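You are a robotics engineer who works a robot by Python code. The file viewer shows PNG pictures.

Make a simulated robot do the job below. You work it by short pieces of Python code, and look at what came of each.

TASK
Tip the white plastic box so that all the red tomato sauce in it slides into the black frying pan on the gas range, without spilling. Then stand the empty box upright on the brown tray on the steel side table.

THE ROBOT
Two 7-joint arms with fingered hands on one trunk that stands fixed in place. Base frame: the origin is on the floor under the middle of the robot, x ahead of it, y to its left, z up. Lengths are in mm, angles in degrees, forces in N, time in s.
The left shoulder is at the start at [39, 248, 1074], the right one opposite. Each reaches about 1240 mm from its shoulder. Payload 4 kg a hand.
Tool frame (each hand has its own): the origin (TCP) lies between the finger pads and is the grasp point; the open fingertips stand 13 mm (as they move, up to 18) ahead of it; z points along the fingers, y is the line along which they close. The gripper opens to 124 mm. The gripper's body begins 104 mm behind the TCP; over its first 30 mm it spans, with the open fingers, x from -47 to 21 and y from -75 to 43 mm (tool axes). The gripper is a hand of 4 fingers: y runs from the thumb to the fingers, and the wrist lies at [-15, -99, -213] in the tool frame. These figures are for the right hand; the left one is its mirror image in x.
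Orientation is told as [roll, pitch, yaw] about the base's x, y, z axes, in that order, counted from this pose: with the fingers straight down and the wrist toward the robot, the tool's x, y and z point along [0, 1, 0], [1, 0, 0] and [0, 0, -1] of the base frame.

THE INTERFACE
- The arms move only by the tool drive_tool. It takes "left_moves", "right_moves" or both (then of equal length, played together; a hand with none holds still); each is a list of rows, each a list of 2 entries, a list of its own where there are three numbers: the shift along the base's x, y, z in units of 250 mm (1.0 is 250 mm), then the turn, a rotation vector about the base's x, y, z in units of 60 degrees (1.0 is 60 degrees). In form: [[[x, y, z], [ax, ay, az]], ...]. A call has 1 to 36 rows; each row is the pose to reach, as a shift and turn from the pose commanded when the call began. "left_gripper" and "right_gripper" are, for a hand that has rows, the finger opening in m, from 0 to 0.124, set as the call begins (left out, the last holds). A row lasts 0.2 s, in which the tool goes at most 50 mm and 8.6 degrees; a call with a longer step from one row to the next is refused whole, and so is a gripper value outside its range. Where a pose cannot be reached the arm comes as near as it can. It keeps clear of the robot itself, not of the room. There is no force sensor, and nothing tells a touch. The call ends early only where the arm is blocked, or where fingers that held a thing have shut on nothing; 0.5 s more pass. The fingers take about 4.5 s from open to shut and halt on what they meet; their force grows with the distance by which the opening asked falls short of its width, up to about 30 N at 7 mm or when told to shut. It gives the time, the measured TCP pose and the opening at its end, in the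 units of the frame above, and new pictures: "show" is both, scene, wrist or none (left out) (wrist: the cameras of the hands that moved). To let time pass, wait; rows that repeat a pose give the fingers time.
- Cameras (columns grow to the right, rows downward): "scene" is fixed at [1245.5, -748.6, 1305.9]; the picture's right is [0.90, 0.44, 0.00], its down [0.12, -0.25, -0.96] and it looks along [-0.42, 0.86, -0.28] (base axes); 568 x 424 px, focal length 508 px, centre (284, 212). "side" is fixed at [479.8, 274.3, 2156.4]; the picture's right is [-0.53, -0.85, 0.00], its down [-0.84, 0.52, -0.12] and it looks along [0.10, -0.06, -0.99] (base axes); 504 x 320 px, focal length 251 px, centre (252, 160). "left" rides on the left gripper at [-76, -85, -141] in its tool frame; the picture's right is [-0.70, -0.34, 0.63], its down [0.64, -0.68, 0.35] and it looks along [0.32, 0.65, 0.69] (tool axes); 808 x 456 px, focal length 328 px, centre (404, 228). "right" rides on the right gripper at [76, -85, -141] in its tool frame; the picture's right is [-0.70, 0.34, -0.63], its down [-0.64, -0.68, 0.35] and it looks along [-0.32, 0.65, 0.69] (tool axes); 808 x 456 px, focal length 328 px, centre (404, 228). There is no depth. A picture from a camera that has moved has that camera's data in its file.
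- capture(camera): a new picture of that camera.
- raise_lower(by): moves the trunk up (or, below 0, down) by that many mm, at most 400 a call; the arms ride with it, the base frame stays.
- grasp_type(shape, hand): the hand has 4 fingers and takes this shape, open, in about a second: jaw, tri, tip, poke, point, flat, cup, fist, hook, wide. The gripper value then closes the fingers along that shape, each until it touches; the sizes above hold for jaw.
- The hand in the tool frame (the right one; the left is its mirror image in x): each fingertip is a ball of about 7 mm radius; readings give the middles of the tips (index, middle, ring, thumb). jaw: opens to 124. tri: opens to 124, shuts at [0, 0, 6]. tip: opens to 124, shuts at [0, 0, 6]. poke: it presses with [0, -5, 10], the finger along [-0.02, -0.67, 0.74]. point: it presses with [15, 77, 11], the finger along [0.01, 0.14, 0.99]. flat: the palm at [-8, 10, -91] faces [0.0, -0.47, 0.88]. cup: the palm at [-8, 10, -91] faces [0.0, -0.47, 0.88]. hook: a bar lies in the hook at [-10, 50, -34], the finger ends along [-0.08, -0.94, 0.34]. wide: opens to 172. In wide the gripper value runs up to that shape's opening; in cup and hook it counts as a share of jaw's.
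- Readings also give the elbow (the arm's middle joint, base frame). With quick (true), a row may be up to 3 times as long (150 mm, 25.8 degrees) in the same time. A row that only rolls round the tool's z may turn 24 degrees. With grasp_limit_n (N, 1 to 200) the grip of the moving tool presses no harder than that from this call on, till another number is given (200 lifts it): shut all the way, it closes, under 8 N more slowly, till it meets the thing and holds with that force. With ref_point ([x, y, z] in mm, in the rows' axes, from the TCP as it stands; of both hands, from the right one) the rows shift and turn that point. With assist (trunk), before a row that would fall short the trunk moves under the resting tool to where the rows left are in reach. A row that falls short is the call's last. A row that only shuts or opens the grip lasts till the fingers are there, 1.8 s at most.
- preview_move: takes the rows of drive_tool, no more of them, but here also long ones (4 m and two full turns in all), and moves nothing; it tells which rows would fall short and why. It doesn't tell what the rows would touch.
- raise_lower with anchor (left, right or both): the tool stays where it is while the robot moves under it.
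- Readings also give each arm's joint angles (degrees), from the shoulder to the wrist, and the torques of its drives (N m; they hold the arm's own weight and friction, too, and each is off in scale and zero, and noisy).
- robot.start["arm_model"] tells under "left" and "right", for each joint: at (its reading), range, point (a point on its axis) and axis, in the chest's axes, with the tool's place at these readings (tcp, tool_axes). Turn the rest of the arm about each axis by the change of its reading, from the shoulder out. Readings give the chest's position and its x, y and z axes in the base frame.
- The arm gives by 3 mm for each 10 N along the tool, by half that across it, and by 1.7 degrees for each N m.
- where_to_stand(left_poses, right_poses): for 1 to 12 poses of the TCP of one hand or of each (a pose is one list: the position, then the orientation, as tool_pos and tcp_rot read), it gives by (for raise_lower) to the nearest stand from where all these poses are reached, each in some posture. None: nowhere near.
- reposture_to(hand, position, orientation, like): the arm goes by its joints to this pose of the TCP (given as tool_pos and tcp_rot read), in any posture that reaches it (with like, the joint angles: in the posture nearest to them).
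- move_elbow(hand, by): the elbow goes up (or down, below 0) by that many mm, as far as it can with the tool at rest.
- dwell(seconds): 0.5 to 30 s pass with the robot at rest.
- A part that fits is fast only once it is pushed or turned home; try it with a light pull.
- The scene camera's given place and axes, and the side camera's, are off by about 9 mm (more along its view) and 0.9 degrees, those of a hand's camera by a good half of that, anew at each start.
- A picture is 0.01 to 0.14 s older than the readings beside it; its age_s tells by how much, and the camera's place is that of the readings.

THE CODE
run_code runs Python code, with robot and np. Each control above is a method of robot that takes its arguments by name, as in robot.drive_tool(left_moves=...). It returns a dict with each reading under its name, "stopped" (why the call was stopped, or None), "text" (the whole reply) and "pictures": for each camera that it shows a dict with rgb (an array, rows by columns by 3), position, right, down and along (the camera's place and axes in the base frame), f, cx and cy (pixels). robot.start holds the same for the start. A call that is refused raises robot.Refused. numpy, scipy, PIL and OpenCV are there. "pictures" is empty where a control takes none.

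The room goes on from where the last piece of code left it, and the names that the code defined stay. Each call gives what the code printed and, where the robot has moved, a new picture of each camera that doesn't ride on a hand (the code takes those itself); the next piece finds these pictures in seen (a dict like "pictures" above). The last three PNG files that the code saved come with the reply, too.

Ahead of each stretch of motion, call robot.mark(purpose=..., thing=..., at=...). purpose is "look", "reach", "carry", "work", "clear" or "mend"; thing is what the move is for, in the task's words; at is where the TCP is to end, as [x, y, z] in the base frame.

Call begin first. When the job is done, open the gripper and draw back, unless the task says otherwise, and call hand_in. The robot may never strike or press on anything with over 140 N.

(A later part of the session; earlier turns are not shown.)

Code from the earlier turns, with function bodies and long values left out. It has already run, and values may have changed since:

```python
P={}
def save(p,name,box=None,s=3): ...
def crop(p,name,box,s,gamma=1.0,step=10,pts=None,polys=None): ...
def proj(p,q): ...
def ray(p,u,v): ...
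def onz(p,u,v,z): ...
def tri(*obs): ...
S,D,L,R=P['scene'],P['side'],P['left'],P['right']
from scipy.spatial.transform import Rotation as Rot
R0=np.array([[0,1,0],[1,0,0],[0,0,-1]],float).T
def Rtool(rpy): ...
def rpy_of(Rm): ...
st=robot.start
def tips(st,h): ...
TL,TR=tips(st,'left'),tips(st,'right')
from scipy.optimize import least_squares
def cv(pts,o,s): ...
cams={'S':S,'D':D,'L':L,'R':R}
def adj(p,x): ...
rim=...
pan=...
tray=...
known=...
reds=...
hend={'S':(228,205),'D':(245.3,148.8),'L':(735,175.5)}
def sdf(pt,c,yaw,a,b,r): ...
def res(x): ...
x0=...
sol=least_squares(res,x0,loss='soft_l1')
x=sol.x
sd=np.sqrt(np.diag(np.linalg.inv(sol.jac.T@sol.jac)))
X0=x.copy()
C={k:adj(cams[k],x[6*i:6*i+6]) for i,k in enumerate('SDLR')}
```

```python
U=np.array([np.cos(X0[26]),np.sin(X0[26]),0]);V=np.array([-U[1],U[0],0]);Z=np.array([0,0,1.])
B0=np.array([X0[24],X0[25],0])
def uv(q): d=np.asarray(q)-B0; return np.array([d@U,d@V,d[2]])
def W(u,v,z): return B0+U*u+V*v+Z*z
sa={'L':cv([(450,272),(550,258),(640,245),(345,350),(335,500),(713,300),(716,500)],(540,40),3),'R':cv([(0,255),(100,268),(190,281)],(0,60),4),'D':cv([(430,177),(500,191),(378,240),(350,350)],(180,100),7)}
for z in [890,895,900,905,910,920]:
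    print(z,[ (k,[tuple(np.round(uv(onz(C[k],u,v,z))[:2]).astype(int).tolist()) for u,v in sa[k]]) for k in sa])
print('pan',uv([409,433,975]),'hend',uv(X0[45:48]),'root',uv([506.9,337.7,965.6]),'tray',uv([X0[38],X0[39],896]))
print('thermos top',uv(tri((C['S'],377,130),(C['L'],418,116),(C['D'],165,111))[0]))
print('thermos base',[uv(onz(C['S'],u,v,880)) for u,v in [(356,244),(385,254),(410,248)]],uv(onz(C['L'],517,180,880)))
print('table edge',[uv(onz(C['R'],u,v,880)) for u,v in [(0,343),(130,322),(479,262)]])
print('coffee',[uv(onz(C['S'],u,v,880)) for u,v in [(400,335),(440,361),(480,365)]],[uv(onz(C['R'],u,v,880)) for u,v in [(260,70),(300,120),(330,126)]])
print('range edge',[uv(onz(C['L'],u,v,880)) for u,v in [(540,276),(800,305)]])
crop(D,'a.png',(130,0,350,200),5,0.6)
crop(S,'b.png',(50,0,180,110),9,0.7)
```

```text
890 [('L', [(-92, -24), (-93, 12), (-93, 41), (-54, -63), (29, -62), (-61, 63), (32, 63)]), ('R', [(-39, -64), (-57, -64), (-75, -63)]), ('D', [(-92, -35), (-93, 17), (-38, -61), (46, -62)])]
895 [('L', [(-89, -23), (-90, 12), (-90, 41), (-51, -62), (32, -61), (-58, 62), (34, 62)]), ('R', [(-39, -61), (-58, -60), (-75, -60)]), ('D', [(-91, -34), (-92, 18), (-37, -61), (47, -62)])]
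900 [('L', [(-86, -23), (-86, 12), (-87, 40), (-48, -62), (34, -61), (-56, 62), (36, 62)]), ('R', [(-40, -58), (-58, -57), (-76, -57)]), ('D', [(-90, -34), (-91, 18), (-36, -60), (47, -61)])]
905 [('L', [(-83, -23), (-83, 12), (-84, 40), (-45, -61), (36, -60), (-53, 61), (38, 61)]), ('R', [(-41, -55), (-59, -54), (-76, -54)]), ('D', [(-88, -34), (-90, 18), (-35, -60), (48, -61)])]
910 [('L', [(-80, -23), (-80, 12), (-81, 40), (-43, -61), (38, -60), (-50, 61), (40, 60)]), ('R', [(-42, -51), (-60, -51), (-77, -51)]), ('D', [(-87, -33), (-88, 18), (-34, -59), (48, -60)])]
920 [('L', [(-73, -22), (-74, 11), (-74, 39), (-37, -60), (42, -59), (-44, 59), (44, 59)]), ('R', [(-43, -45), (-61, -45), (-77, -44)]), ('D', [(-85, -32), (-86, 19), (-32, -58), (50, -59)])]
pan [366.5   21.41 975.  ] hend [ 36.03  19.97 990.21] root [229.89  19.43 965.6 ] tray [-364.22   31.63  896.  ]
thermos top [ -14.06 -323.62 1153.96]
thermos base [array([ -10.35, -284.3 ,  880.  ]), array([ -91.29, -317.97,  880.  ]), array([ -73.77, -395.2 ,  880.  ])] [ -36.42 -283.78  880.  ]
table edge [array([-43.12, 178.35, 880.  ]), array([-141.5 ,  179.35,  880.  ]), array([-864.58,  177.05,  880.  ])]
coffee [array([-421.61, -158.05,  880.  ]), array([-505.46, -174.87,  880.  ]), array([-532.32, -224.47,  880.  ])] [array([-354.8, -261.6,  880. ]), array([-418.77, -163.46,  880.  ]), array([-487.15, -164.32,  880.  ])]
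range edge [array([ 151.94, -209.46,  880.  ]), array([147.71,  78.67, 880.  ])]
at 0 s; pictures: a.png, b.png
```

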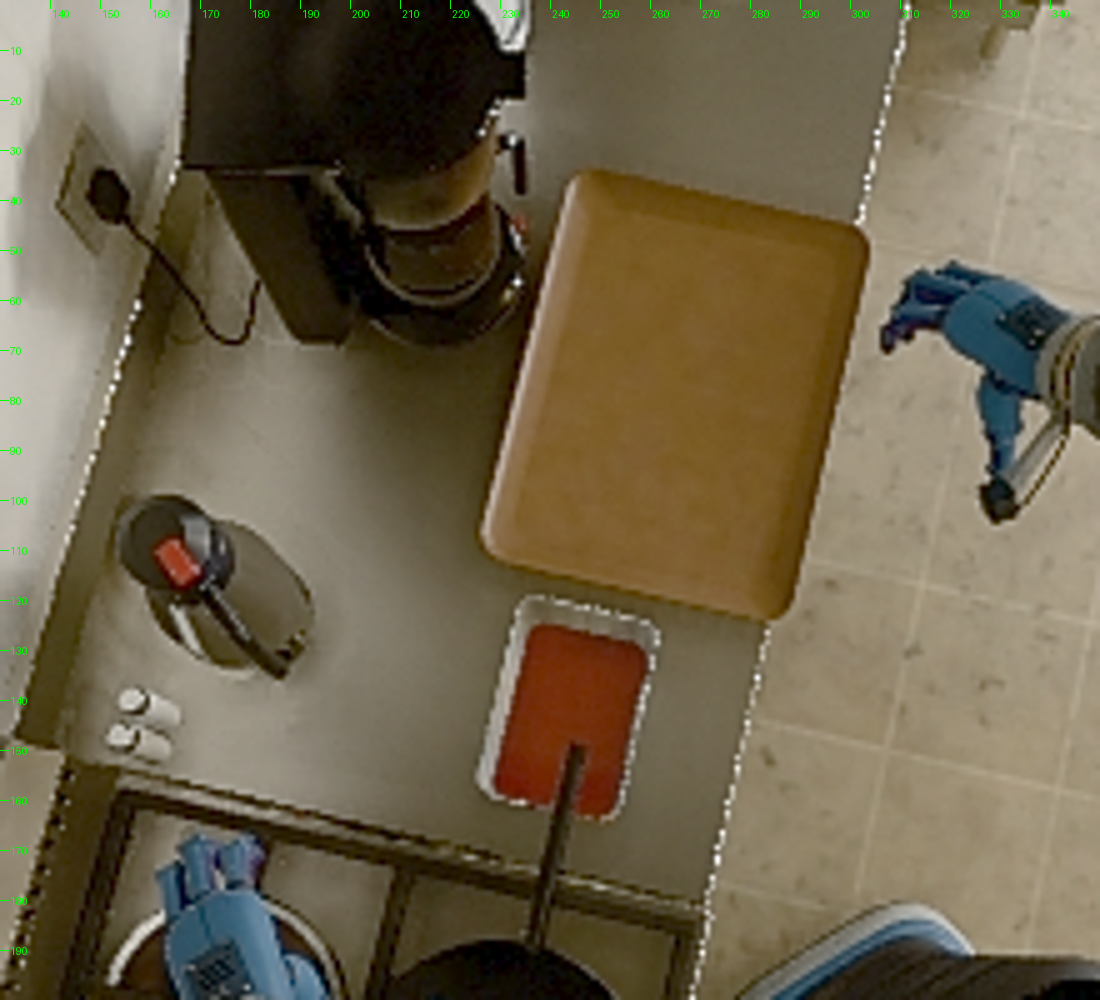

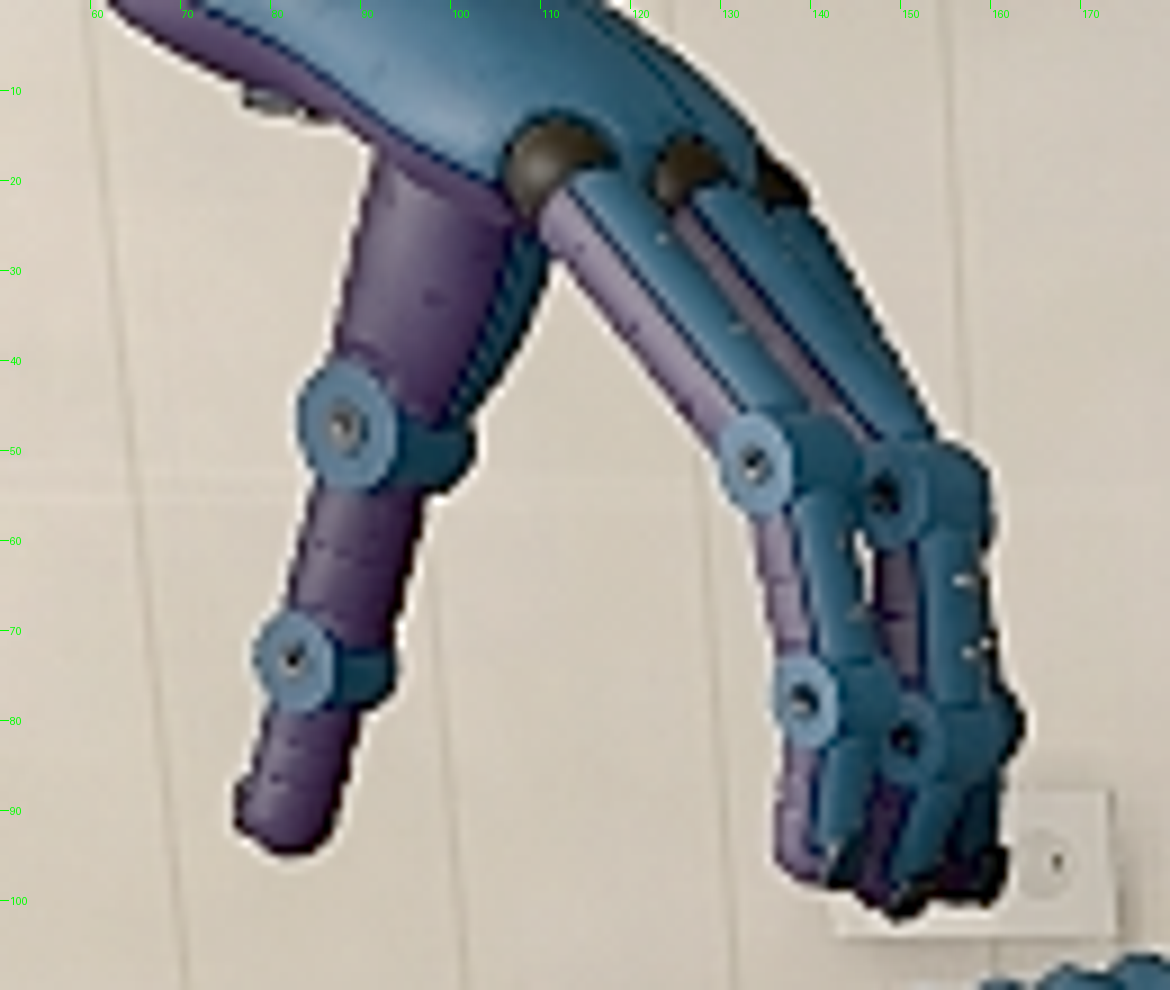

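```python
robot.mark(purpose='reach',thing='white plastic box',at=W(-15,0,945).round(0).tolist())
r=robot.grasp_type(shape='wide',hand='right')
print(r['text'])
last=r
def cam(c,p=None):
    if p is None: p=robot.capture(camera=c)['pictures'][c]
    i=['scene','side','left','right'].index(c); x=X0[6*i:6*i+6]
    if i>=2:
        p0=P[c]; A0=np.array([p0[k] for k in ['right','down','along']]).T; A=np.array([p[k] for k in ['right','down','along']]).T
        T=A@A0.T; x=np.r_[T@x[:3],T@x[3:]]
    return adj(p,x)
s1,r1=cam('scene'),cam('right')
T=tips(r,'right')
crop(s1,'a.png',(50,0,200,110),9,0.7,pts=T)
crop(r1,'b.png',(250,100,808,456),2.5,0.7,20,pts=T)
```

```text
t: 0.9
left_tool_pos: [581.9, 452.5, 1306.4]
left_tcp_rot: [-0.1, 0.1, -0.1]
left_opening: 123.7
left_shape: jaw
left_fingertips: [[-7.9, 69.8, 5.3], [8.9, 69.3, 4.8], [25.4, 69.7, 0.1], [0.6, -69.6, 0.9]]
left_joint angles: [106.0, 61.5, -40.7, 105.5, 82.3, -115.6, 36.4]
left_joint torques: [31.86, -4.96, 12.68, 0.74, -0.73, 0.97, 0.06]
left_elbow: [299.6, 693.1, 1138.1]
right_tool_pos: [671.0, -148.4, 1255.5]
right_tcp_rot: [-0.1, 0.1, 0.0]
right_opening: 170.8
right_shape: wide
right_fingertips: [[8.2, 92.0, -11.9], [-9.0, 91.4, -11.1], [-25.7, 92.3, -14.8], [0.9, -89.9, -15.9]]
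right_joint angles: [110.8, 37.3, -57.6, 105.2, -105.1, 110.7, -120.4]
right_joint torques: [37.88, -3.24, 11.97, -8.7, -0.6, -0.39, -0.74]
right_elbow: [455.8, -536.2, 1186.4]
trunk travel left (down, up): [-237.0, 241.0]
chest position: [4.3, 1.5, 1077.2]
chest axes: [[0.9895, -0.0003, -0.1442], [0.0, 1.0, -0.0017], [0.1442, 0.0016, 0.9895]]
at 1 s; pictures: scene, side, a.png, b.png
```

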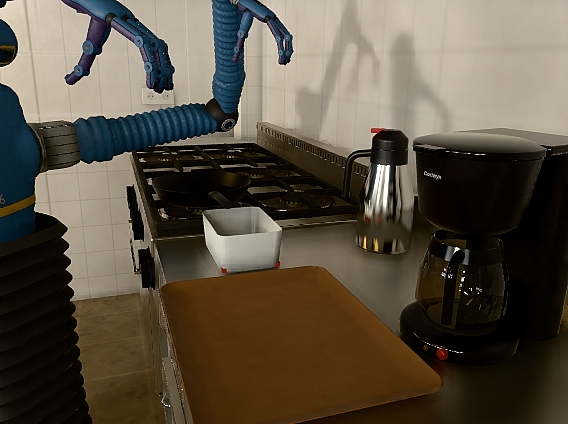

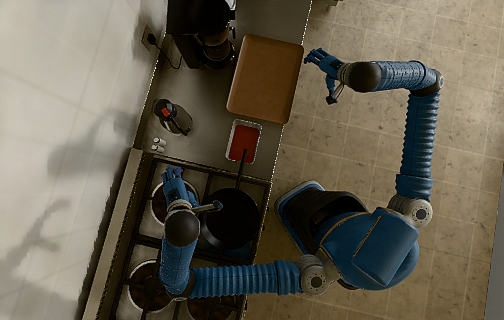

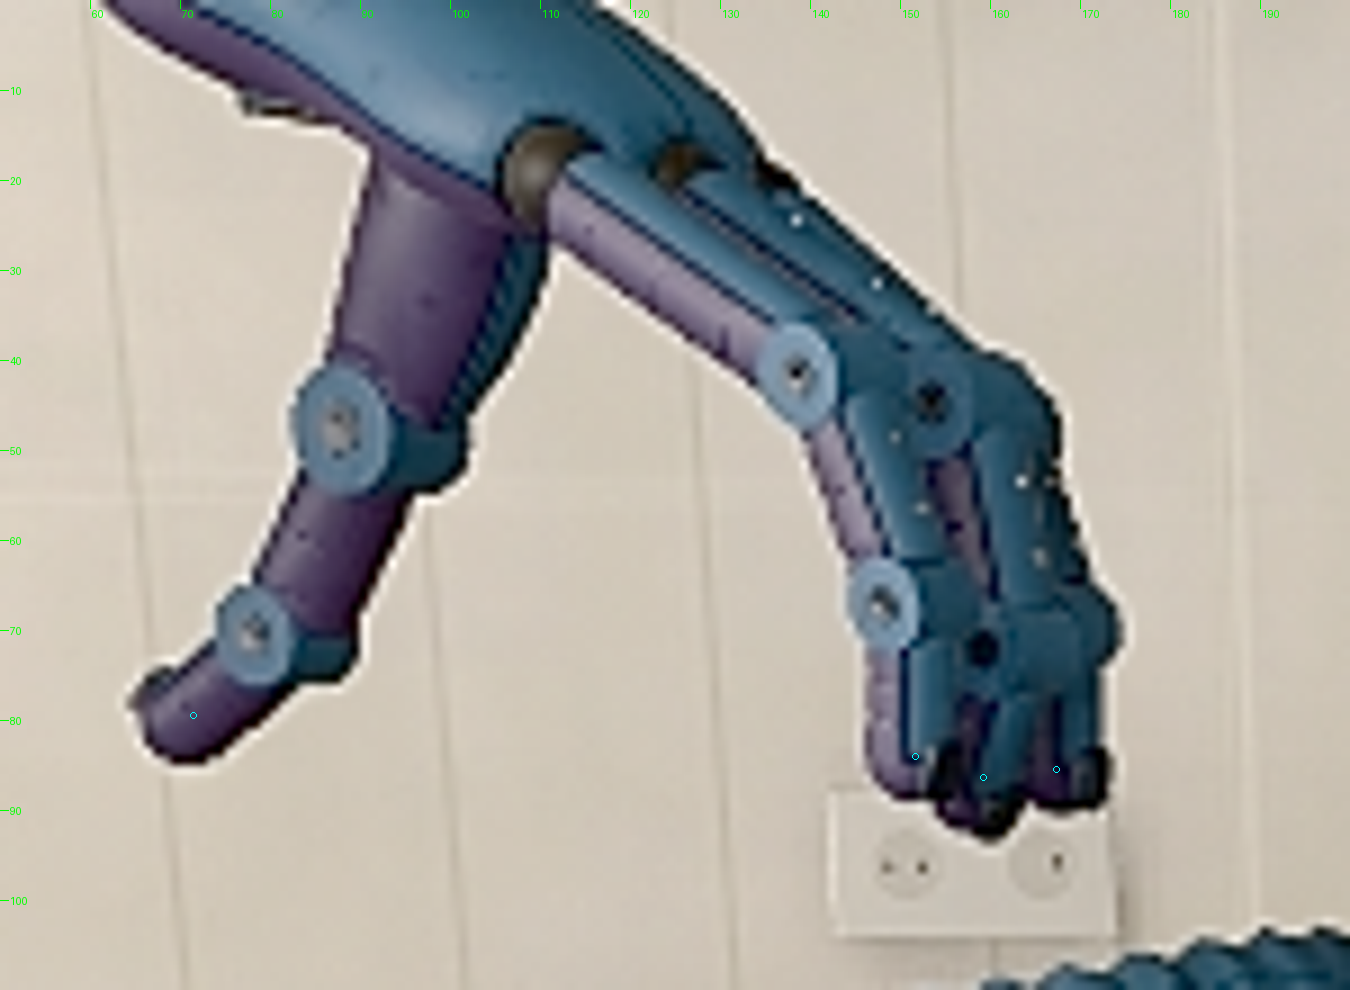

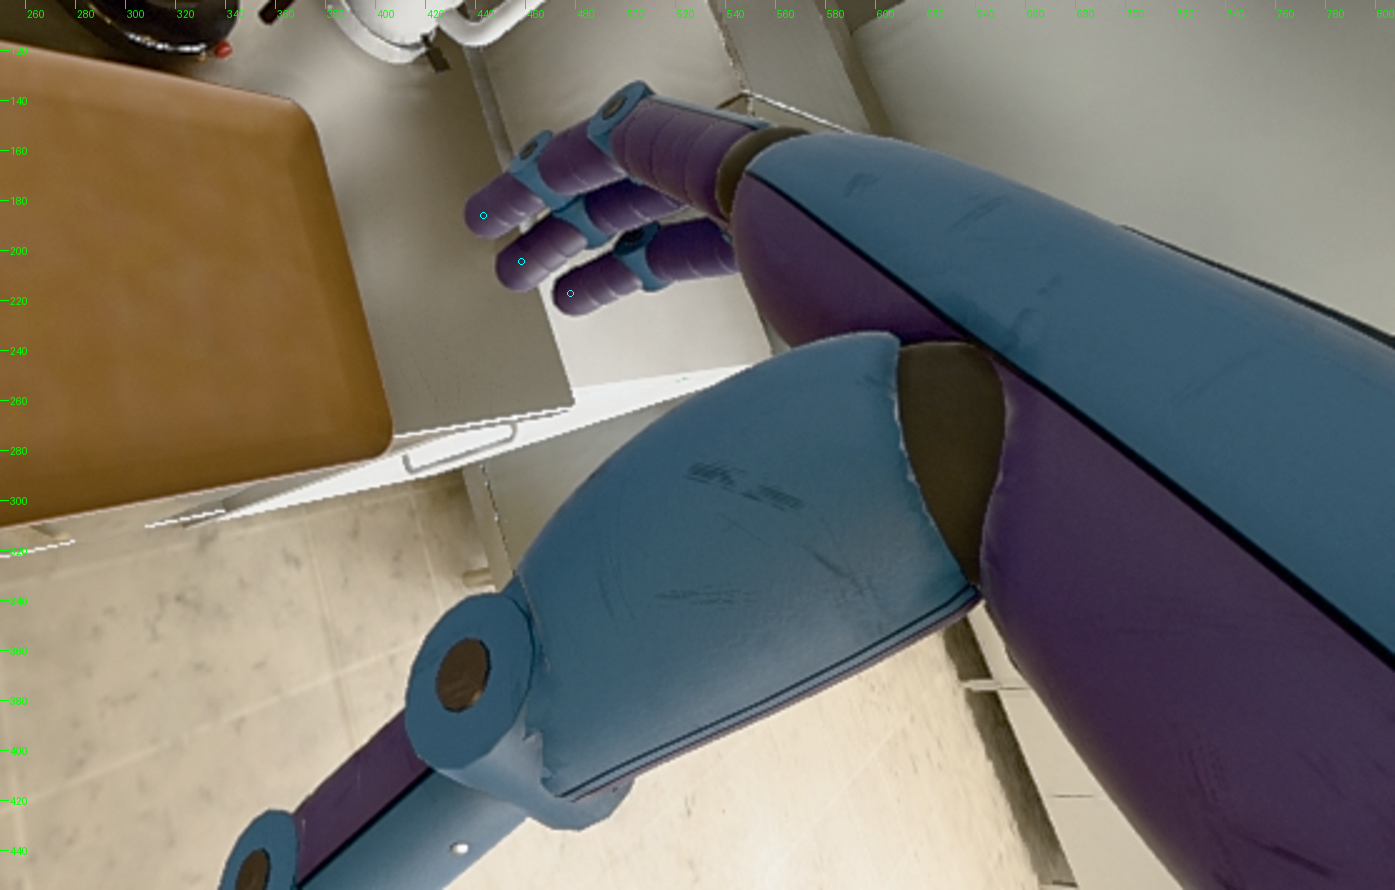

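```python
AM=robot.start['arm_model']
def fk(h,q,st):
    m=AM[h]; Rm=np.eye(3); t=np.zeros(3); pts=[]
    for i in range(7):
        p=np.array(m['point'][i]); a=np.array(m['axis'][i]); a=a/np.linalg.norm(a)
        pts.append(Rm@p+t)
        Ri=Rot.from_rotvec(a*np.radians(q[i]-m['at'][i])).as_matrix()
        t=t+Rm@(p-Ri@p); Rm=Rm@Ri
    Cm=np.array(st['chest axes']).T; c=np.array(st['chest position'])
    return Cm@(Rm@np.array(m['tcp'])+t)+c, Cm@Rm@np.array(m['tool_axes']).T, np.array(pts)@Cm.T+c
def ik(h,p,Rm,q0,st,w=0.05):
    rg=np.array(AM[h]['range'])
    def f(q):
        a,b,_=fk(h,q,st); return np.r_[a-p,5*Rot.from_matrix(b@Rm.T).as_rotvec(degrees=True),w*(q-q0)]
    s=least_squares(f,np.clip(q0,rg[:,0]+.1,rg[:,1]-.1),bounds=(rg[:,0],rg[:,1])); return s.x,np.linalg.norm(s.fun[:6])
def rv(a,deg): return Rot.from_rotvec(np.array(a)/np.linalg.norm(a)*np.radians(deg)).as_matrix()
# hand geometry from the scene picture
def ontool(p,st,u,v,x):
    o,d=ray(p,u,v); Rm=Rtool(st['right_tcp_rot']); o=Rm.T@(o-st['right_tool_pos']); d=Rm.T@d
    return o+d*(x-o[0])/d[0]
for nm,stt,pp in [('jaw',robot.start,[((345,425),-5),((292,658),-7),((755,462),-40),((803,700),-37)]),('wide',last,[((338,427),-5),((252,633),-7),((797,372),-40),((882,603),-37)])]:
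    print(nm,[ontool(s1,stt,*cv(a,(50,0),9),x).round(0) for a,x in pp])
Rflat=np.array([U,-V,-Z]).T
def Rgrasp(al,ro=0): return rv(V,-al)@Rflat@rv([1,0,0],-ro)
print(Rgrasp(25,4).T@np.array([U,V,Z]).T)
PAN=np.array([409,433,0.])
def segd(a,b,c,d):
    s=np.linspace(0,1,20)[:,None]; A=a+(b-a)*s;B=c+(d-c)*s
    return np.linalg.norm(A[:,None]-B[None],axis=2).min()
lp,lR,lpts=fk('left',last['left_joint angles'],last); print(lpts.round(0),lp)
for al,be,yaw in [(25,40,0),(25,40,20),(25,40,40),(25,25,30),(25,25,50),(35,35,30),(25,0,45),(25,-35,45)]:
    Rg=Rgrasp(al,3); pg=W(-10,0,945); lip=W(94,64*np.sign(be),963)
    q=np.array(last['right_joint angles']); p0=np.array(last['right_tool_pos']);Rs=Rtool(last['right_tcp_rot'])
    for s in np.linspace(0,1,8)[1:]:
        q,e=ik('right',p0+(pg-p0)*s,Rot.from_rotvec(s*Rot.from_matrix(Rg@Rs.T).as_rotvec()).as_matrix()@Rs,q,last)
    print('\n',al,be,yaw,'grasp',q.round(0),e.round(1))
    d=U*np.cos(np.radians(be))+V*np.sin(np.radians(be)); ax=np.cross(Z,d)
    for th in [0,15,30,45,60,75,90,105,120,135]:
        Rb=rv(Z,yaw)@rv(ax,th); lz=np.interp(th,[0,45,75,100,135],[1110,1040,1015,1015,1060])
        lp_=PAN+Z*lz; p=lp_+Rb@(pg-lip); Rm=Rb@Rg
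        q,e=ik('right',p,Rm,q,last); _,_,pts=fk('right',q,last); cm=p+Rm@[76,-85,-141]
        if th in(0,45,90,120,135): print(th,q.round(0),e.round(1),'el',pts[3].round(0),'w',pts[5].round(0),'cam',cm.round(0),'dL',round(min(segd(pts[5],p,lpts[1],lpts[3]),segd(cm,pts[6],lpts[1],lpts[3]))))
```

```text
jaw [array([ -5., -43., -64.]), array([ -7., -58., -26.]), array([-40.,  76., -57.]), array([-37.,  79., -23.])]
wide [array([ -5., -43., -64.]), array([ -7., -65., -30.]), array([-40.,  87., -70.]), array([-37.,  97., -37.])]
[[ 0.91 -0.    0.42]
 [-0.03 -1.    0.06]
 [ 0.42 -0.07 -0.9 ]]
[[  38.  162. 1074.]
 [  38.  248. 1074.]
 [ 112.  385. 1084.]
 [ 301.  693. 1139.]
 [ 371.  639. 1269.]
 [ 475.  465. 1525.]
 [ 508.  465. 1481.]] [ 574.65  449.52 1311.53]

 25 40 0 grasp [  80.   18.  -61.   99. -106.   69. -142.] 0.0
0 [  93.   -5.  -63.   96. -112.   76. -119.] 0.0 el [ 553. -170. 1049.] w [ 521.  255. 1274.] cam [ 455.  347. 1248.] dL 337
45 [ 105.   -5.  -75.  110. -143.   79. -119.] 0.0 el [ 549. -166. 1143.] w [ 369.  269. 1246.] cam [ 342.  357. 1175.] dL 218
90 [ 137.  -14.  -98.  120. -164.   89. -102.] 0.1 el [ 429.  -88. 1380.] w [ 231.  281. 1143.] cam [ 265.  364. 1068.] dL 140
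120 [ 162.  -23. -104.  123. -164.   96.  -97.] 32.4 el [ 251.  -13. 1487.] w [ 181.  273. 1106.] cam [ 257.  365. 1018.] dL 112
135 [ 169.  -23. -103.  126. -164.   96. -102.] 73.2 el [ 195.  -12. 1511.] w [ 159.  257. 1114.] cam [ 268.  364. 1000.] dL 105

 25 40 20 grasp [  80.   18.  -61.   99. -106.   69. -142.] 0.0
0 [  93.  -11.  -61.   83.  -99.   73. -145.] 0.0 el [ 543. -118. 1046.] w [ 575.  304. 1274.] cam [ 481.  368. 1248.] dL 324
45 [  95.   -6.  -68.  105. -136.   64. -143.] 0.0 el [ 553. -163. 1064.] w [ 427.  265. 1246.] cam [ 372.  339. 1175.] dL 251
90 [ 170.  -19. -113.  121. -164.   66.  -62.] 44.8 el [ 201.  -47. 1526.] w [ 256.  257. 1157.] cam [ 297.  319. 1068.] dL 187
120 [ 170.  -23. -106.  126. -164.   92.  -81.] 83.9 el [ 192.  -13. 1513.] w [ 181.  250. 1109.] cam [ 289.  317. 1018.] dL 125
135 [ 170.  -23. -103.  128. -164.   98.  -92.] 120.6 el [ 190.  -12. 1513.] w [ 150.  241. 1106.] cam [ 300.  320. 1000.] dL 103

 25 40 40 grasp [  80.   18.  -61.   99. -106.   69. -142.] 0.0
0 [  92.  -20.  -57.   69.  -89.   79. -170.] 0.1 el [ 517.  -43. 1043.] w [ 609.  369. 1274.] cam [ 499.  397. 1248.] dL 294
45 [  90.   -8.  -63.   98. -117.   54. -171.] 0.0 el [ 545. -139. 1020.] w [ 484.  281. 1246.] cam [ 406.  332. 1175.] dL 282
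90 [  77.   -3.  -67.  120. -164.   40. -172.] 0.0 el [ 526. -184.  901.] w [ 370.  202. 1143.] cam [ 343.  288. 1068.] dL 244
120 [  88.    5.  -70.  126. -164.   26. -172.] 102.2 el [ 553. -262.  992.] w [ 370.  146. 1170.] cam [ 336.  283. 1018.] dL 227
135 [  93.    9.  -70.  128. -164.   20. -172.] 157.3 el [ 557. -292. 1036.] w [ 365.  122. 1190.] cam [ 345.  289. 1000.] dL 217

 25 25 30 grasp [  80.   18.  -61.   99. -106.   69. -142.] 0.0
0 [  92.  -15.  -59.   76.  -93.   75. -158.] 0.0 el [ 532.  -82. 1043.] w [ 595.  335. 1274.] cam [ 491.  382. 1248.] dL 310
45 [  98.  -10.  -68.   98. -126.   67. -156.] 0.0 el [ 545. -125. 1092.] w [ 433.  307. 1274.] cam [ 375.  361. 1188.] dL 246
90 [ 122.   -9.  -89.  117. -164.   68. -131.] 0.3 el [ 503. -132. 1280.] w [ 270.  278. 1182.] cam [ 285.  345. 1087.] dL 163
120 [ 170.  -23. -106.  123. -164.   80.  -96.] 29.7 el [ 192.  -13. 1513.] w [ 187.  274. 1126.] cam [ 267.  342. 1034.] dL 122
135 [ 170.  -23. -102.  125. -164.   87. -107.] 66.2 el [ 190.  -12. 1513.] w [ 156.  266. 1122.] cam [ 274.  344. 1014.] dL 100

 25 25 50 grasp [  80.   18.  -61.   99. -106.   69. -142.] 0.0
0 [  91.  -23.  -54.   68.  -89.   83. -172.] 33.2 el [ 504.  -18. 1034.] w [ 594.  389. 1275.] cam [ 504.  413. 1248.] dL 276
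45 [ 121.   -6.  -89.   93.  -90.   30. -172.] 5.8 el [ 510. -159. 1278.] w [ 469.  321. 1271.] cam [ 401.  354. 1188.] dL 262
90 [ 103.   -3.  -80.  118. -163.   47. -155.] 0.0 el [ 553. -183. 1125.] w [ 331.  240. 1182.] cam [ 322.  308. 1087.] dL 214
120 [ 103.   -1.  -76.  126. -164.   47. -172.] 91.4 el [ 555. -200. 1125.] w [ 288.  193. 1204.] cam [ 307.  299. 1034.] dL 195
135 [ 111.   -0.  -77.  129. -164.   48. -172.] 145.6 el [ 544. -212. 1195.] w [ 258.  175. 1222.] cam [ 313.  303. 1014.] dL 183

 35 35 30 grasp [  76.   18.  -57.   97. -100.   66. -143.] 0.0
0 [  89.  -15.  -57.   74.  -88.   75. -157.] 0.0 el [ 529.  -81. 1017.] w [ 624.  327. 1254.] cam [ 517.  375. 1247.] dL 310
45 [  91.   -8.  -62.   98. -119.   60. -161.] 0.0 el [ 546. -140. 1025.] w [ 483.  276. 1259.] cam [ 404.  333. 1195.] dL 285
90 [  86.   -6.  -69.  120. -162.   56. -162.] 0.0 el [ 544. -162.  981.] w [ 333.  222. 1181.] cam [ 311.  300. 1097.] dL 209
120 [  94.   -2.  -71.  127. -164.   50. -172.] 78.7 el [ 556. -195. 1047.] w [ 295.  181. 1196.] cam [ 290.  292. 1043.] dL 201
135 [ 103.    0.  -74.  129. -164.   49. -172.] 124.9 el [ 556. -213. 1128.] w [ 271.  165. 1213.] cam [ 295.  294. 1021.] dL 190

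 25 0 45 grasp [  80.   18.  -61.   99. -106.   69. -142.] 0.0
0 [  89.  -16.  -54.   76.  -88.   84. -172.] 0.2 el [ 526.  -73. 1015.] w [ 614.  323. 1274.] cam [ 502.  341. 1248.] dL 317
45 [ 112.   -8.  -76.   94. -103.   65. -168.] 0.0 el [ 530. -141. 1209.] w [ 438.  323. 1301.] cam [ 377.  341. 1203.] dL 263
90 [ 126.  -14.  -86.  111. -139.   77. -154.] 0.0 el [ 476.  -90. 1310.] w [ 245.  323. 1220.] cam [ 271.  341. 1108.] dL 154
120 [ 137.  -22.  -94.  117. -156.   91. -152.] 0.0 el [ 404.  -23. 1369.] w [ 164.  323. 1137.] cam [ 243.  341. 1052.] dL 84
135 [ 141.  -23.  -97.  119. -164.   96. -156.] 19.1 el [ 384.  -12. 1385.] w [ 155.  308. 1107.] cam [ 246.  341. 1028.] dL 72

 25 -35 45 grasp [  80.   18.  -61.   99. -106.   69. -142.] 0.0
0 [  89.   -9.  -55.   84.  -83.   83. -170.] 0.0 el [ 545. -139. 1012.] w [ 614.  259. 1274.] cam [ 502.  277. 1248.] dL 348
45 [ 109.  -15.  -69.   84.  -97.   97. -170.] 0.0 el [ 519.  -79. 1185.] w [ 455.  370. 1345.] cam [ 382.  360. 1254.] dL 280
90 [ 143.  -23.  -90.   88.  -93.   93. -169.] 47.8 el [ 369.  -11. 1400.] w [ 268.  449. 1301.] cam [ 253.  451. 1181.] dL 108
120 [ 152.  -23.  -90.   99. -104.   98. -172.] 138.2 el [ 313.  -11. 1448.] w [ 185.  416. 1266.] cam [ 201.  488. 1115.] dL 21
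135 [ 159.  -23.  -92.  104. -109.   98. -172.] 180.7 el [ 268.  -11. 1478.] w [ 153.  392. 1242.] cam [ 190.  495. 1080.] dL 17
at 1 s; pictures: none, as the robot has not moved
```

```python
import time
def jac(h,q,st):
    m=AM[h]; Rm=np.eye(3); t=np.zeros(3); pts=[];axs=[]
    for i in range(7):
        p=np.array(m['point'][i]); a=np.array(m['axis'][i]); a=a/np.linalg.norm(a)
        pts.append(Rm@p+t); axs.append(Rm@a)
        th=np.radians(q[i]-m['at'][i]);K=np.array([[0,-a[2],a[1]],[a[2],0,-a[0]],[-a[1],a[0],0]])
        Ri=np.eye(3)+np.sin(th)*K+(1-np.cos(th))*K@K
        t=t+Rm@(p-Ri@p); Rm=Rm@Ri
    Cm=np.array(st['chest axes']).T; c=np.array(st['chest position'])
    p=Cm@(Rm@np.array(m['tcp'])+t)+c; pts=np.array(pts)@Cm.T+c; axs=np.array(axs)@Cm.T
    J=np.vstack([np.cross(axs,p-pts).T*np.pi/180,axs.T*5])
    return p,Cm@Rm@np.array(m['tool_axes']).T,pts,J
def ik2(h,p,Rm,q,st):
    rg=np.array(AM[h]['range']); q=np.array(q,float)
    for it in range(12):
        a,b,pts,J=jac(h,q,st); e=np.r_[p-a,5*Rot.from_matrix(Rm@b.T).as_rotvec(degrees=True)]
        if np.linalg.norm(e)<.5: break
        w=np.clip(np.minimum(q-rg[:,0],rg[:,1]-q)/25,.02,1)*[.5,.5,.5,.7,1,1,1]
        Jw=J*w; q=np.clip(q+np.clip(w*(Jw.T@np.linalg.solve(Jw@Jw.T+.01*np.eye(6),e)),-15,15),rg[:,0],rg[:,1])
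    return q,np.linalg.norm(e),pts
rg=np.array(AM['right']['range'])
HE=X0[45:48];HR=np.array([506.9,337.7,965.6])
def clear(pts,p,Rm):
    cm=p+Rm@[76,-85,-141]; palm=p+Rm@[-12,0,-105]; wr=p+Rm@[-15,-99,-213]
    parts=[(pts[3],pts[5],52),(pts[5],wr,50),(wr,palm,42),(cm,wr,25)]
    obs={'Lup':(lpts[1],lpts[3],58),'Lfo':(lpts[3],lpts[5],52),'Lh':(lpts[6],lp,80),'handle':(HE,HR,10),'thermos':(W(-40,-345,880),W(-40,-345,1120),70),'chest':(np.array([0,0,800.]),np.array([30,0,1350.]),170)}
    out={k:min(segd(a,b,o[0],o[1])-r-o[2] for a,b,r in parts) for k,o in obs.items()}
    out['z']=min(cm[2]-25,wr[2]-45,pts[5][2]-52)-975
    k=min(out,key=out.get); return out[k],k
t0=time.time();RES=[]
for al in [0,15,30]:
    Rg=Rgrasp(al,3); pg=W(-8,0,945)
    q=np.array(last['right_joint angles']); p0=np.array(last['right_tool_pos']);Rs=Rtool(last['right_tcp_rot'])
    for s in np.linspace(0,1,8)[1:]:
        q,e,_=ik2('right',p0+(pg-p0)*s,Rot.from_rotvec(s*Rot.from_matrix(Rg@Rs.T).as_rotvec()).as_matrix()@Rs,q,last)
    qg=q
    for be in [-40,-20,20,40,140,160,200,220]:
      for yaw in range(-75,61,15):
        cb,sb=np.cos(np.radians(be)),np.sin(np.radians(be))
        lip=W(94*np.sign(cb),64*np.sign(sb),963); ax=np.cross(Z,U*cb+V*sb); q=qg; mv=0; mg=99;cl=(999,'');ok=-1
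        for th in [0,20,40,60,75,90,105,120]:
            Rb=rv(Z,yaw)@rv(ax,th); lz=np.interp(th,[0,45,75,100,135],[1110,1040,1020,1020,1050])
            p=PAN+Z*lz+Rb@(pg-lip); Rm=Rb@Rg
            qn,e,pts=ik2('right',p,Rm,q,last)
            if e>2: break
            mv+=np.abs(qn-q).sum(); q=qn; mg=min(mg,np.minimum(q-rg[:,0],rg[:,1]-q).min()); cl=min(cl,clear(pts,p,Rm)); ok=th
        if ok==120: RES.append((al,be,yaw,round(mg),round(cl[0]),cl[1],round(mv),q.round(0),pts[3].round(0),pts[5].round(0)))
print(time.time()-t0)
for a in RES:
    if a[3]>=5 and a[4]>0: print(*a)
```

```text
2.8100926876068115
at 1 s; pictures: none, as the robot has not moved
```

```python
for a in RES: print(*a)
print(qg)
def search(als,bes,yaws,flip,st,h='right'):
  RES=[]
  for al in als:
    Rg=Rgrasp(al,3); pg=W(-8,0,945)
    q=np.array(last['right_joint angles']); p0=np.array(last['right_tool_pos']);Rs=Rtool(last['right_tcp_rot'])
    for s in np.linspace(0,1,8)[1:]:
        q,e,_=ik2('right',p0+(pg-p0)*s,Rot.from_rotvec(s*Rot.from_matrix(Rg@Rs.T).as_rotvec()).as_matrix()@Rs,q,st)
    qg=q.copy()
    if flip: qg[4]+=180;qg[5]*=-1;qg[6]+=180
    for be in bes:
      for yaw in yaws:
        cb,sb=np.cos(np.radians(be)),np.sin(np.radians(be))
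        lip=W(94*np.sign(cb),64*np.sign(sb),963); ax=np.cross(Z,U*cb+V*sb); q=qg; mv=0; mg=99;cl=(999,'');ok=-1
        for th in [0,20,40,60,75,90,105,120]:
            Rb=rv(Z,yaw)@rv(ax,th); lz=np.interp(th,[0,45,75,100,135],[1110,1040,1020,1020,1050])
            p=PAN+Z*lz+Rb@(pg-lip); Rm=Rb@Rg
            qn,e,pts=ik2('right',p,Rm,q,st)
            if e>2: break
            mv+=np.abs(qn-q).sum(); q=qn; mg=min(mg,np.minimum(q-rg[:,0],rg[:,1]-q).min()); cl=min(cl,clear(pts,p,Rm)); ok=th
        RES.append((al,be,yaw,ok,round(mg),round(cl[0]),cl[1],round(mv),qn.round(0),pts[3].round(0),pts[5].round(0)))
  return RES
print('same branch')
for a in search([0],[140,220],range(-75,61,15),False,last): print(*a)
print('flipped')
for a in search([15,30],[-40,-20,20,40],range(-75,76,15),True,last):
    if a[3]==120: print(*a)
```

```text
4.] [ 322. -109.  659.] [375. 283. 934.]
15 140 15 4 -93 z 394 [  36.  -15.  -58.  106. -145.  -19. -110.] [288. -85. 646.] [415. 279. 934.]
15 160 0 3 -78 z 395 [  33.  -18.  -54.  106. -149.   -3.  -89.] [266. -63. 643.] [430. 271. 949.]
15 160 15 2 -78 z 447 [  34.  -21.  -49.  101.  -58.   15. -170.] [266. -39. 654.] [471. 282. 949.]
15 160 30 1 -78 z 359 [  41.  -19.  -51.   94.  -41.   24. -171.] [320. -51. 682.] [508. 303. 949.]
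15 160 45 2 -78 z 318 [  48.  -19.  -54.   87.  -29.   34. -170.] [362. -50. 716.] [538. 333. 949.]
15 160 60 1 -78 z 306 [  57.  -19.  -60.   79.  -12.   45. -171.] [412. -51. 768.] [559. 370. 949.]
15 200 -30 0 -13 z 446 [  24.  -23.  -46.  120. -138.   45.  -70.] [188. -22. 629.] [ 390.  185. 1014.]
15 200 -15 0 -13 z 352 [  29.  -23.  -41.  114. -115.   52.  -79.] [233. -25. 644.] [ 455.  188. 1014.]
15 200 0 4 -13 z 304 [ 41. -16. -44. 105. -89.  49. -86.] [332. -81. 677.] [ 517.  209. 1014.]
15 200 15 7 -23 handle 279 [  54.  -11.  -51.   95.  -58.   50. -101.] [ 419. -122.  741.] [ 571.  244. 1014.]
15 200 30 10 -51 handle 252 [  64.  -11.  -57.   84.  -36.   60. -112.] [ 466. -116.  807.] [ 615.  293. 1014.]
15 200 45 9 -57 handle 250 [  74.  -14.  -66.   72.  -18.   74. -120.] [496. -88. 882.] [ 644.  351. 1014.]
15 200 60 4 -40 handle 324 [  87.  -19.  -82.   58.    5.   91. -129.] [510. -43. 988.] [ 657.  415. 1014.]
15 220 -30 0 29 z 387 [  40.  -23.  -39.  106. -106.   64.  -64.] [311. -25. 689.] [ 517.  208. 1056.]
15 220 -15 0 8 handle 329 [ 46. -23. -38.  96. -88.  70. -73.] [354. -27. 723.] [ 572.  244. 1056.]
15 220 0 4 -26 handle 309 [ 60. -17. -48.  84. -61.  69. -84.] [436. -66. 790.] [ 615.  292. 1056.]
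15 220 15 7 -34 handle 274 [ 74. -16. -61.  72. -34.  75. -99.] [493. -74. 887.] [ 644.  350. 1057.]
15 220 30 3 -12 handle 281 [  88.  -20.  -77.   59.   -9.   89. -113.] [510. -40. 995.] [ 658.  414. 1057.]
30 20 30 0 -26 Lh 420 [ 161.  -23. -104.  120. -164.   78. -107.] [ 256.  -15. 1486.] [ 192.  296. 1124.]
30 140 0 1 -113 z 424 [  29.  -22.  -56.  100. -162.  -33. -103.] [223. -27. 639.] [403. 325. 914.]
30 140 15 5 -113 z 400 [  59.   -9.  -76.   98. -115.  -53. -118.] [ 439. -130.  762.] [431. 327. 914.]
30 160 -15 0 -106 z 477 [  26.  -23.  -55.  102. -145.  -20. -102.] [201. -17. 636.] [396. 318. 921.]
30 160 0 4 -106 z 385 [  34.  -19.  -57.   99. -144.  -20.  -85.] [271. -49. 652.] [426. 318. 921.]
30 160 60 1 -106 z 309 [  50.  -22.  -60.   80.   -4.   43. -171.] [368. -28. 735.] [517. 390. 921.]
30 200 -30 1 -41 z 443 [  21.  -21.  -53.  120. -153.   30.  -50.] [166. -34. 616.] [352. 211. 986.]
30 200 -15 4 -41 z 377 [  31.  -16.  -50.  116. -124.   30.  -59.] [250. -76. 629.] [411. 204. 986.]
30 200 0 7 -41 z 327 [ 43. -10. -53. 110. -90.  28. -73.] [ 347. -129.  670.] [470. 212. 986.]
30 200 15 9 -41 z 285 [ 50.  -9. -54. 101. -59.  35. -92.] [ 398. -139.  712.] [525. 236. 986.]
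30 200 30 12 -53 handle 249 [  59.   -9.  -59.   91.  -35.   46. -104.] [ 446. -138.  768.] [572. 272. 986.]
30 200 45 11 -54 handle 251 [  67.  -11.  -64.   81.  -19.   61. -109.] [ 477. -114.  826.] [608. 320. 986.]
30 200 60 7 -53 handle 306 [  76.  -15.  -73.   69.   -3.   77. -114.] [501. -80. 902.] [631. 376. 986.]
30 220 -45 0 9 z 469 [  29.  -23.  -46.  118. -141.   50.  -38.] [231. -22. 645.] [ 406.  198. 1036.]
30 220 -30 1 9 z 398 [  35.  -21.  -43.  111. -117.   53.  -48.] [280. -35. 664.] [ 467.  205. 1036.]
30 220 -15 4 9 z 359 [ 45. -17. -44. 103. -93.  53. -57.] [352. -69. 698.] [ 524.  228. 1036.]
30 220 0 7 -13 handle 327 [ 57. -13. -51.  93. -64.  53. -71.] [ 430. -104.  761.] [ 573.  265. 1036.]
30 220 15 9 -39 handle 278 [ 66. -13. -58.  82. -41.  62. -84.] [473. -99. 828.] [ 611.  313. 1036.]
30 220 30 7 -41 handle 261 [ 77. -16. -67.  70. -21.  75. -94.] [501. -75. 908.] [ 635.  369. 1036.]
30 220 45 2 -15 handle 311 [  90.  -21.  -84.   58.    2.   92. -105.] [ 509.  -32. 1014.] [ 644.  430. 1037.]
[  75.48   16.52  -55.71   98.31 -105.51   70.38 -143.42]
same branch
0 140 -75 -1 99 999  0 [ 142.  -23. -102.   72.  -81.   94.  -56.] [ 445.  -12. 1299.] [ 463.  468. 1331.]
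0 140 -60 -1 99 999  0 [ 130.  -23.  -86.   72. -110.  106.  -73.] [ 359.  -12. 1411.] [ 414.  461. 1339.]
0 140 -45 -1 99 999  0 [134. -23. -92.  74. -98.  89. -73.] [ 471.  -12. 1245.] [ 396.  456. 1329.]
0 140 -30 -1 99 999  0 [ 119.  -23.  -82.   78. -113.   96.  -91.] [ 416.  -12. 1344.] [ 408.  464. 1268.]
0 140 -15 -1 99 999  0 [ 127.  -23.  -83.   81. -103.   80.  -98.] [ 389.  -12. 1378.] [ 346.  462. 1306.]
0 140 0 40 0 24 Lfo 338 [  72.  -13.  -65.  113. -164.   62.  -90.] [ 541. -141.  987.] [ 354.  270. 1155.]
0 140 15 120 2 -63 z 455 [  29.  -18.  -53.  113. -159.    1. -110.] [229. -62. 626.] [393. 239. 964.]
0 140 30 120 3 -63 z 442 [  52.   -5.  -65.  108. -105.  -16. -134.] [ 410. -170.  717.] [444. 242. 964.]
0 140 45 105 0 -28 z 338 [  31.  -23.  -43.  103.  -73.   30. -172.] [247. -22. 653.] [489. 248. 969.]
0 140 60 75 0 33 handle 253 [  47.  -22.  -43.   95.  -73.   54. -172.] [356. -26. 725.] [ 546.  278. 1046.]
0 220 -75 -1 99 999  0 [137. -23. -86.  67. -86. 107. -40.] [ 320.  -12. 1443.] [ 373.  461. 1371.]
0 220 -60 -1 99 999  0 [142. -23. -95.  78. -82.  96. -54.] [ 440.  -12. 1308.] [ 365.  461. 1352.]
0 220 -45 -1 99 999  0 [ 139.  -23.  -95.   86. -107.   98.  -69.] [ 454.  -12. 1282.] [ 324.  451. 1310.]
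0 220 -30 -1 99 999  0 [137. -23. -82.  90. -94.  88. -74.] [ 312.  -12. 1449.] [ 249.  444. 1308.]
0 220 -15 120 0 1 handle 355 [ 54. -23. -38.  88. -81.  78. -85.] [397. -25. 768.] [ 611.  266. 1086.]
0 220 0 120 0 -25 handle 303 [ 63. -23. -43.  75. -63.  84. -95.] [438. -22. 826.] [ 648.  324. 1086.]
0 220 15 120 4 -23 Lh 287 [  83.  -19.  -67.   62.  -26.   86. -115.] [507. -47. 964.] [ 668.  389. 1086.]
0 220 30 90 2 -42 Lh 263 [ 104.  -23.  -90.   53.   -6.   99. -139.] [ 501.  -11. 1121.] [ 652.  445. 1136.]
0 220 45 75 1 -61 Lh 290 [ 100.  -23.  -83.   52.  -21.  109. -145.] [ 483.  -12. 1208.] [ 646.  441. 1207.]
0 220 60 60 1 -68 Lh 270 [ 115.  -23.  -90.   60.  -22.  107. -170.] [ 483.  -11. 1208.] [ 575.  460. 1235.]
flipped
15 -20 75 120 5 -47 Lh 447 [108. -18. -85. 122.   9. -98. -20.] [ 513.  -51. 1162.] [ 167.  283. 1138.]
15 20 30 120 3 -33 Lh 323 [108. -20. -93. 118. -19. -89.  15.] [ 509.  -40. 1158.] [ 192.  312. 1073.]
15 20 45 120 5 -65 Lh 405 [ 88. -12. -86. 123. -26. -65.   2.] [ 532. -105.  988.] [ 230.  260. 1073.]
15 20 60 120 2 -101 Lh 584 [ 54. -13. -68. 125.  -0. -36. -45.] [ 408. -101.  737.] [ 281.  220. 1073.]
15 40 0 120 3 -3 z 303 [ 110.  -20.  -98.  118.  -31. -101.   28.] [ 506.  -35. 1164.] [ 192.  307. 1035.]
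15 40 15 120 12 -6 Lh 278 [ 94. -11. -93. 123. -42. -77.  26.] [ 541. -114. 1039.] [ 232.  255. 1035.]
15 40 30 120 9 -33 Lh 370 [ 74.  -4. -82. 125. -46. -45.  22.] [ 512. -175.  869.] [ 284.  215. 1035.]
15 40 45 120 5 -65 Lh 477 [ 56.  -4. -67. 124. -20. -14.  -4.] [ 432. -179.  738.] [ 345.  190. 1035.]
15 40 60 120 2 -101 Lh 666 [  48.   -7.  -57.  119.   97.  -16. -113.] [ 382. -155.  693.] [ 410.  182. 1035.]
30 -20 75 120 3 -60 Lh 514 [ 111.  -20.  -80.  119.   23. -101.  -12.] [ 503.  -40. 1185.] [ 162.  299. 1190.]
30 20 30 120 6 -26 Lh 318 [106. -17. -86. 120.  -5. -84.  16.] [ 519.  -57. 1143.] [ 191.  296. 1124.]
30 20 45 120 5 -51 Lh 415 [ 85. -12. -78. 124.  -7. -64.  -3.] [ 529. -105.  972.] [ 234.  244. 1124.]
30 20 60 120 0 -85 Lh 725 [ 164.  -16. -118.  126.  155.   70.  -79.] [ 257.  -75. 1514.] [ 289.  205. 1124.]
30 40 0 120 7 8 Lup 298 [103. -16. -91. 123. -23. -91.  29.] [ 526.  -69. 1117.] [ 192.  276. 1079.]
30 40 15 120 14 7 Lh 275 [ 88.  -8. -85. 127. -27. -67.  23.] [ 542. -140.  992.] [ 240.  225. 1079.]
30 40 30 120 9 -13 Lh 367 [ 72.  -3. -74. 128. -18. -39.   9.] [ 507. -184.  854.] [ 299.  188. 1079.]
30 40 45 120 5 -37 Lh 484 [ 60.  -3. -63. 125.  26. -20. -33.] [ 459. -190.  771.] [ 367.  168. 1079.]
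30 40 60 120 0 -60 Lh 636 [106.   9. -96. 119.  92.  34. -64.] [ 553. -296. 1146.] [ 437.  166. 1079.]
at 1 s; pictures: none, as the robot has not moved
```

```python
def clear(pts,p,Rm):
    cm=p+Rm@[76,-85,-141]; palm=p+Rm@[-12,0,-105]; wr=p+Rm@[-15,-99,-213]
    parts=[(pts[3],pts[5],52),(pts[5],wr,50),(wr,palm,42),(cm,wr,25)]
    obs={'Lup':(lpts[1],lpts[3],58),'Lfo':(lpts[3],lpts[5],52),'Lh':(lpts[6],lp,60),'handle':(HE,HR,10),'thermos':(W(-40,-345,880),W(-40,-345,1120),70),'chest':(np.array([0,0,800.]),np.array([30,0,1550.]),170)}
    out={k:min(segd(a,b,o[0],o[1])-r-o[2] for a,b,r in parts) for k,o in obs.items()}
    out['z']=min(cm[2]-25,wr[2]-45,pts[5][2]-52)-960
    out['counter']=min(np.hypot(max(uv(a)[1]-180,0),max(a[2]-925,0))-55 for a in np.linspace(pts[3],pts[5],10))
    k=min(out,key=out.get); return out[k],k
for dz in [120,230]:
    st2=dict(last); st2['chest position']=np.array(last['chest position'])+[0,0,dz]
    lp,lR,lpts=fk('left',last['left_joint angles'],st2)
    print('dz',dz)
    for a in search([0,15,30,45],[-40,-20,1,20,40,140,160,200,220],range(-60,76,15),False,st2):
        if a[3]==120 and a[4]>=3 and a[5]>0: print(*a)
lp,lR,lpts=fk('left',last['left_joint angles'],last)
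```

```text
dz 120
15 220 30 120 3 8 handle 294 [  79.  -20.  -80.   56.  -16.   92. -118.] [ 491.  -37. 1044.] [ 658.  414. 1057.]
dz 230
0 200 45 120 5 13 handle 297 [  68.  -18.  -77.   54.  -25.   94. -145.] [ 463.  -55. 1072.] [ 670.  380. 1052.]
0 220 15 120 4 35 Lup 315 [  68.  -19.  -71.   55.  -38.   93. -127.] [ 458.  -44. 1071.] [ 668.  389. 1086.]
15 220 15 120 8 1 handle 306 [  60.  -15.  -67.   64.  -41.   83. -113.] [ 436.  -81. 1011.] [ 644.  350. 1056.]
30 220 -15 120 6 13 counter 409 [ 28. -13. -46.  95. -85.  58. -84.] [ 237. -106.  843.] [ 524.  228. 1036.]
45 220 -15 120 5 3 chest 438 [ 23. -12. -48. 101. -92.  46. -71.] [ 193. -117.  824.] [ 471.  220. 1028.]
45 220 0 120 15 11 counter 377 [ 42.  -4. -61.  93. -60.  43. -83.] [ 341. -179.  885.] [ 524.  243. 1028.]
at 1 s; pictures: none, as the robot has not moved
```

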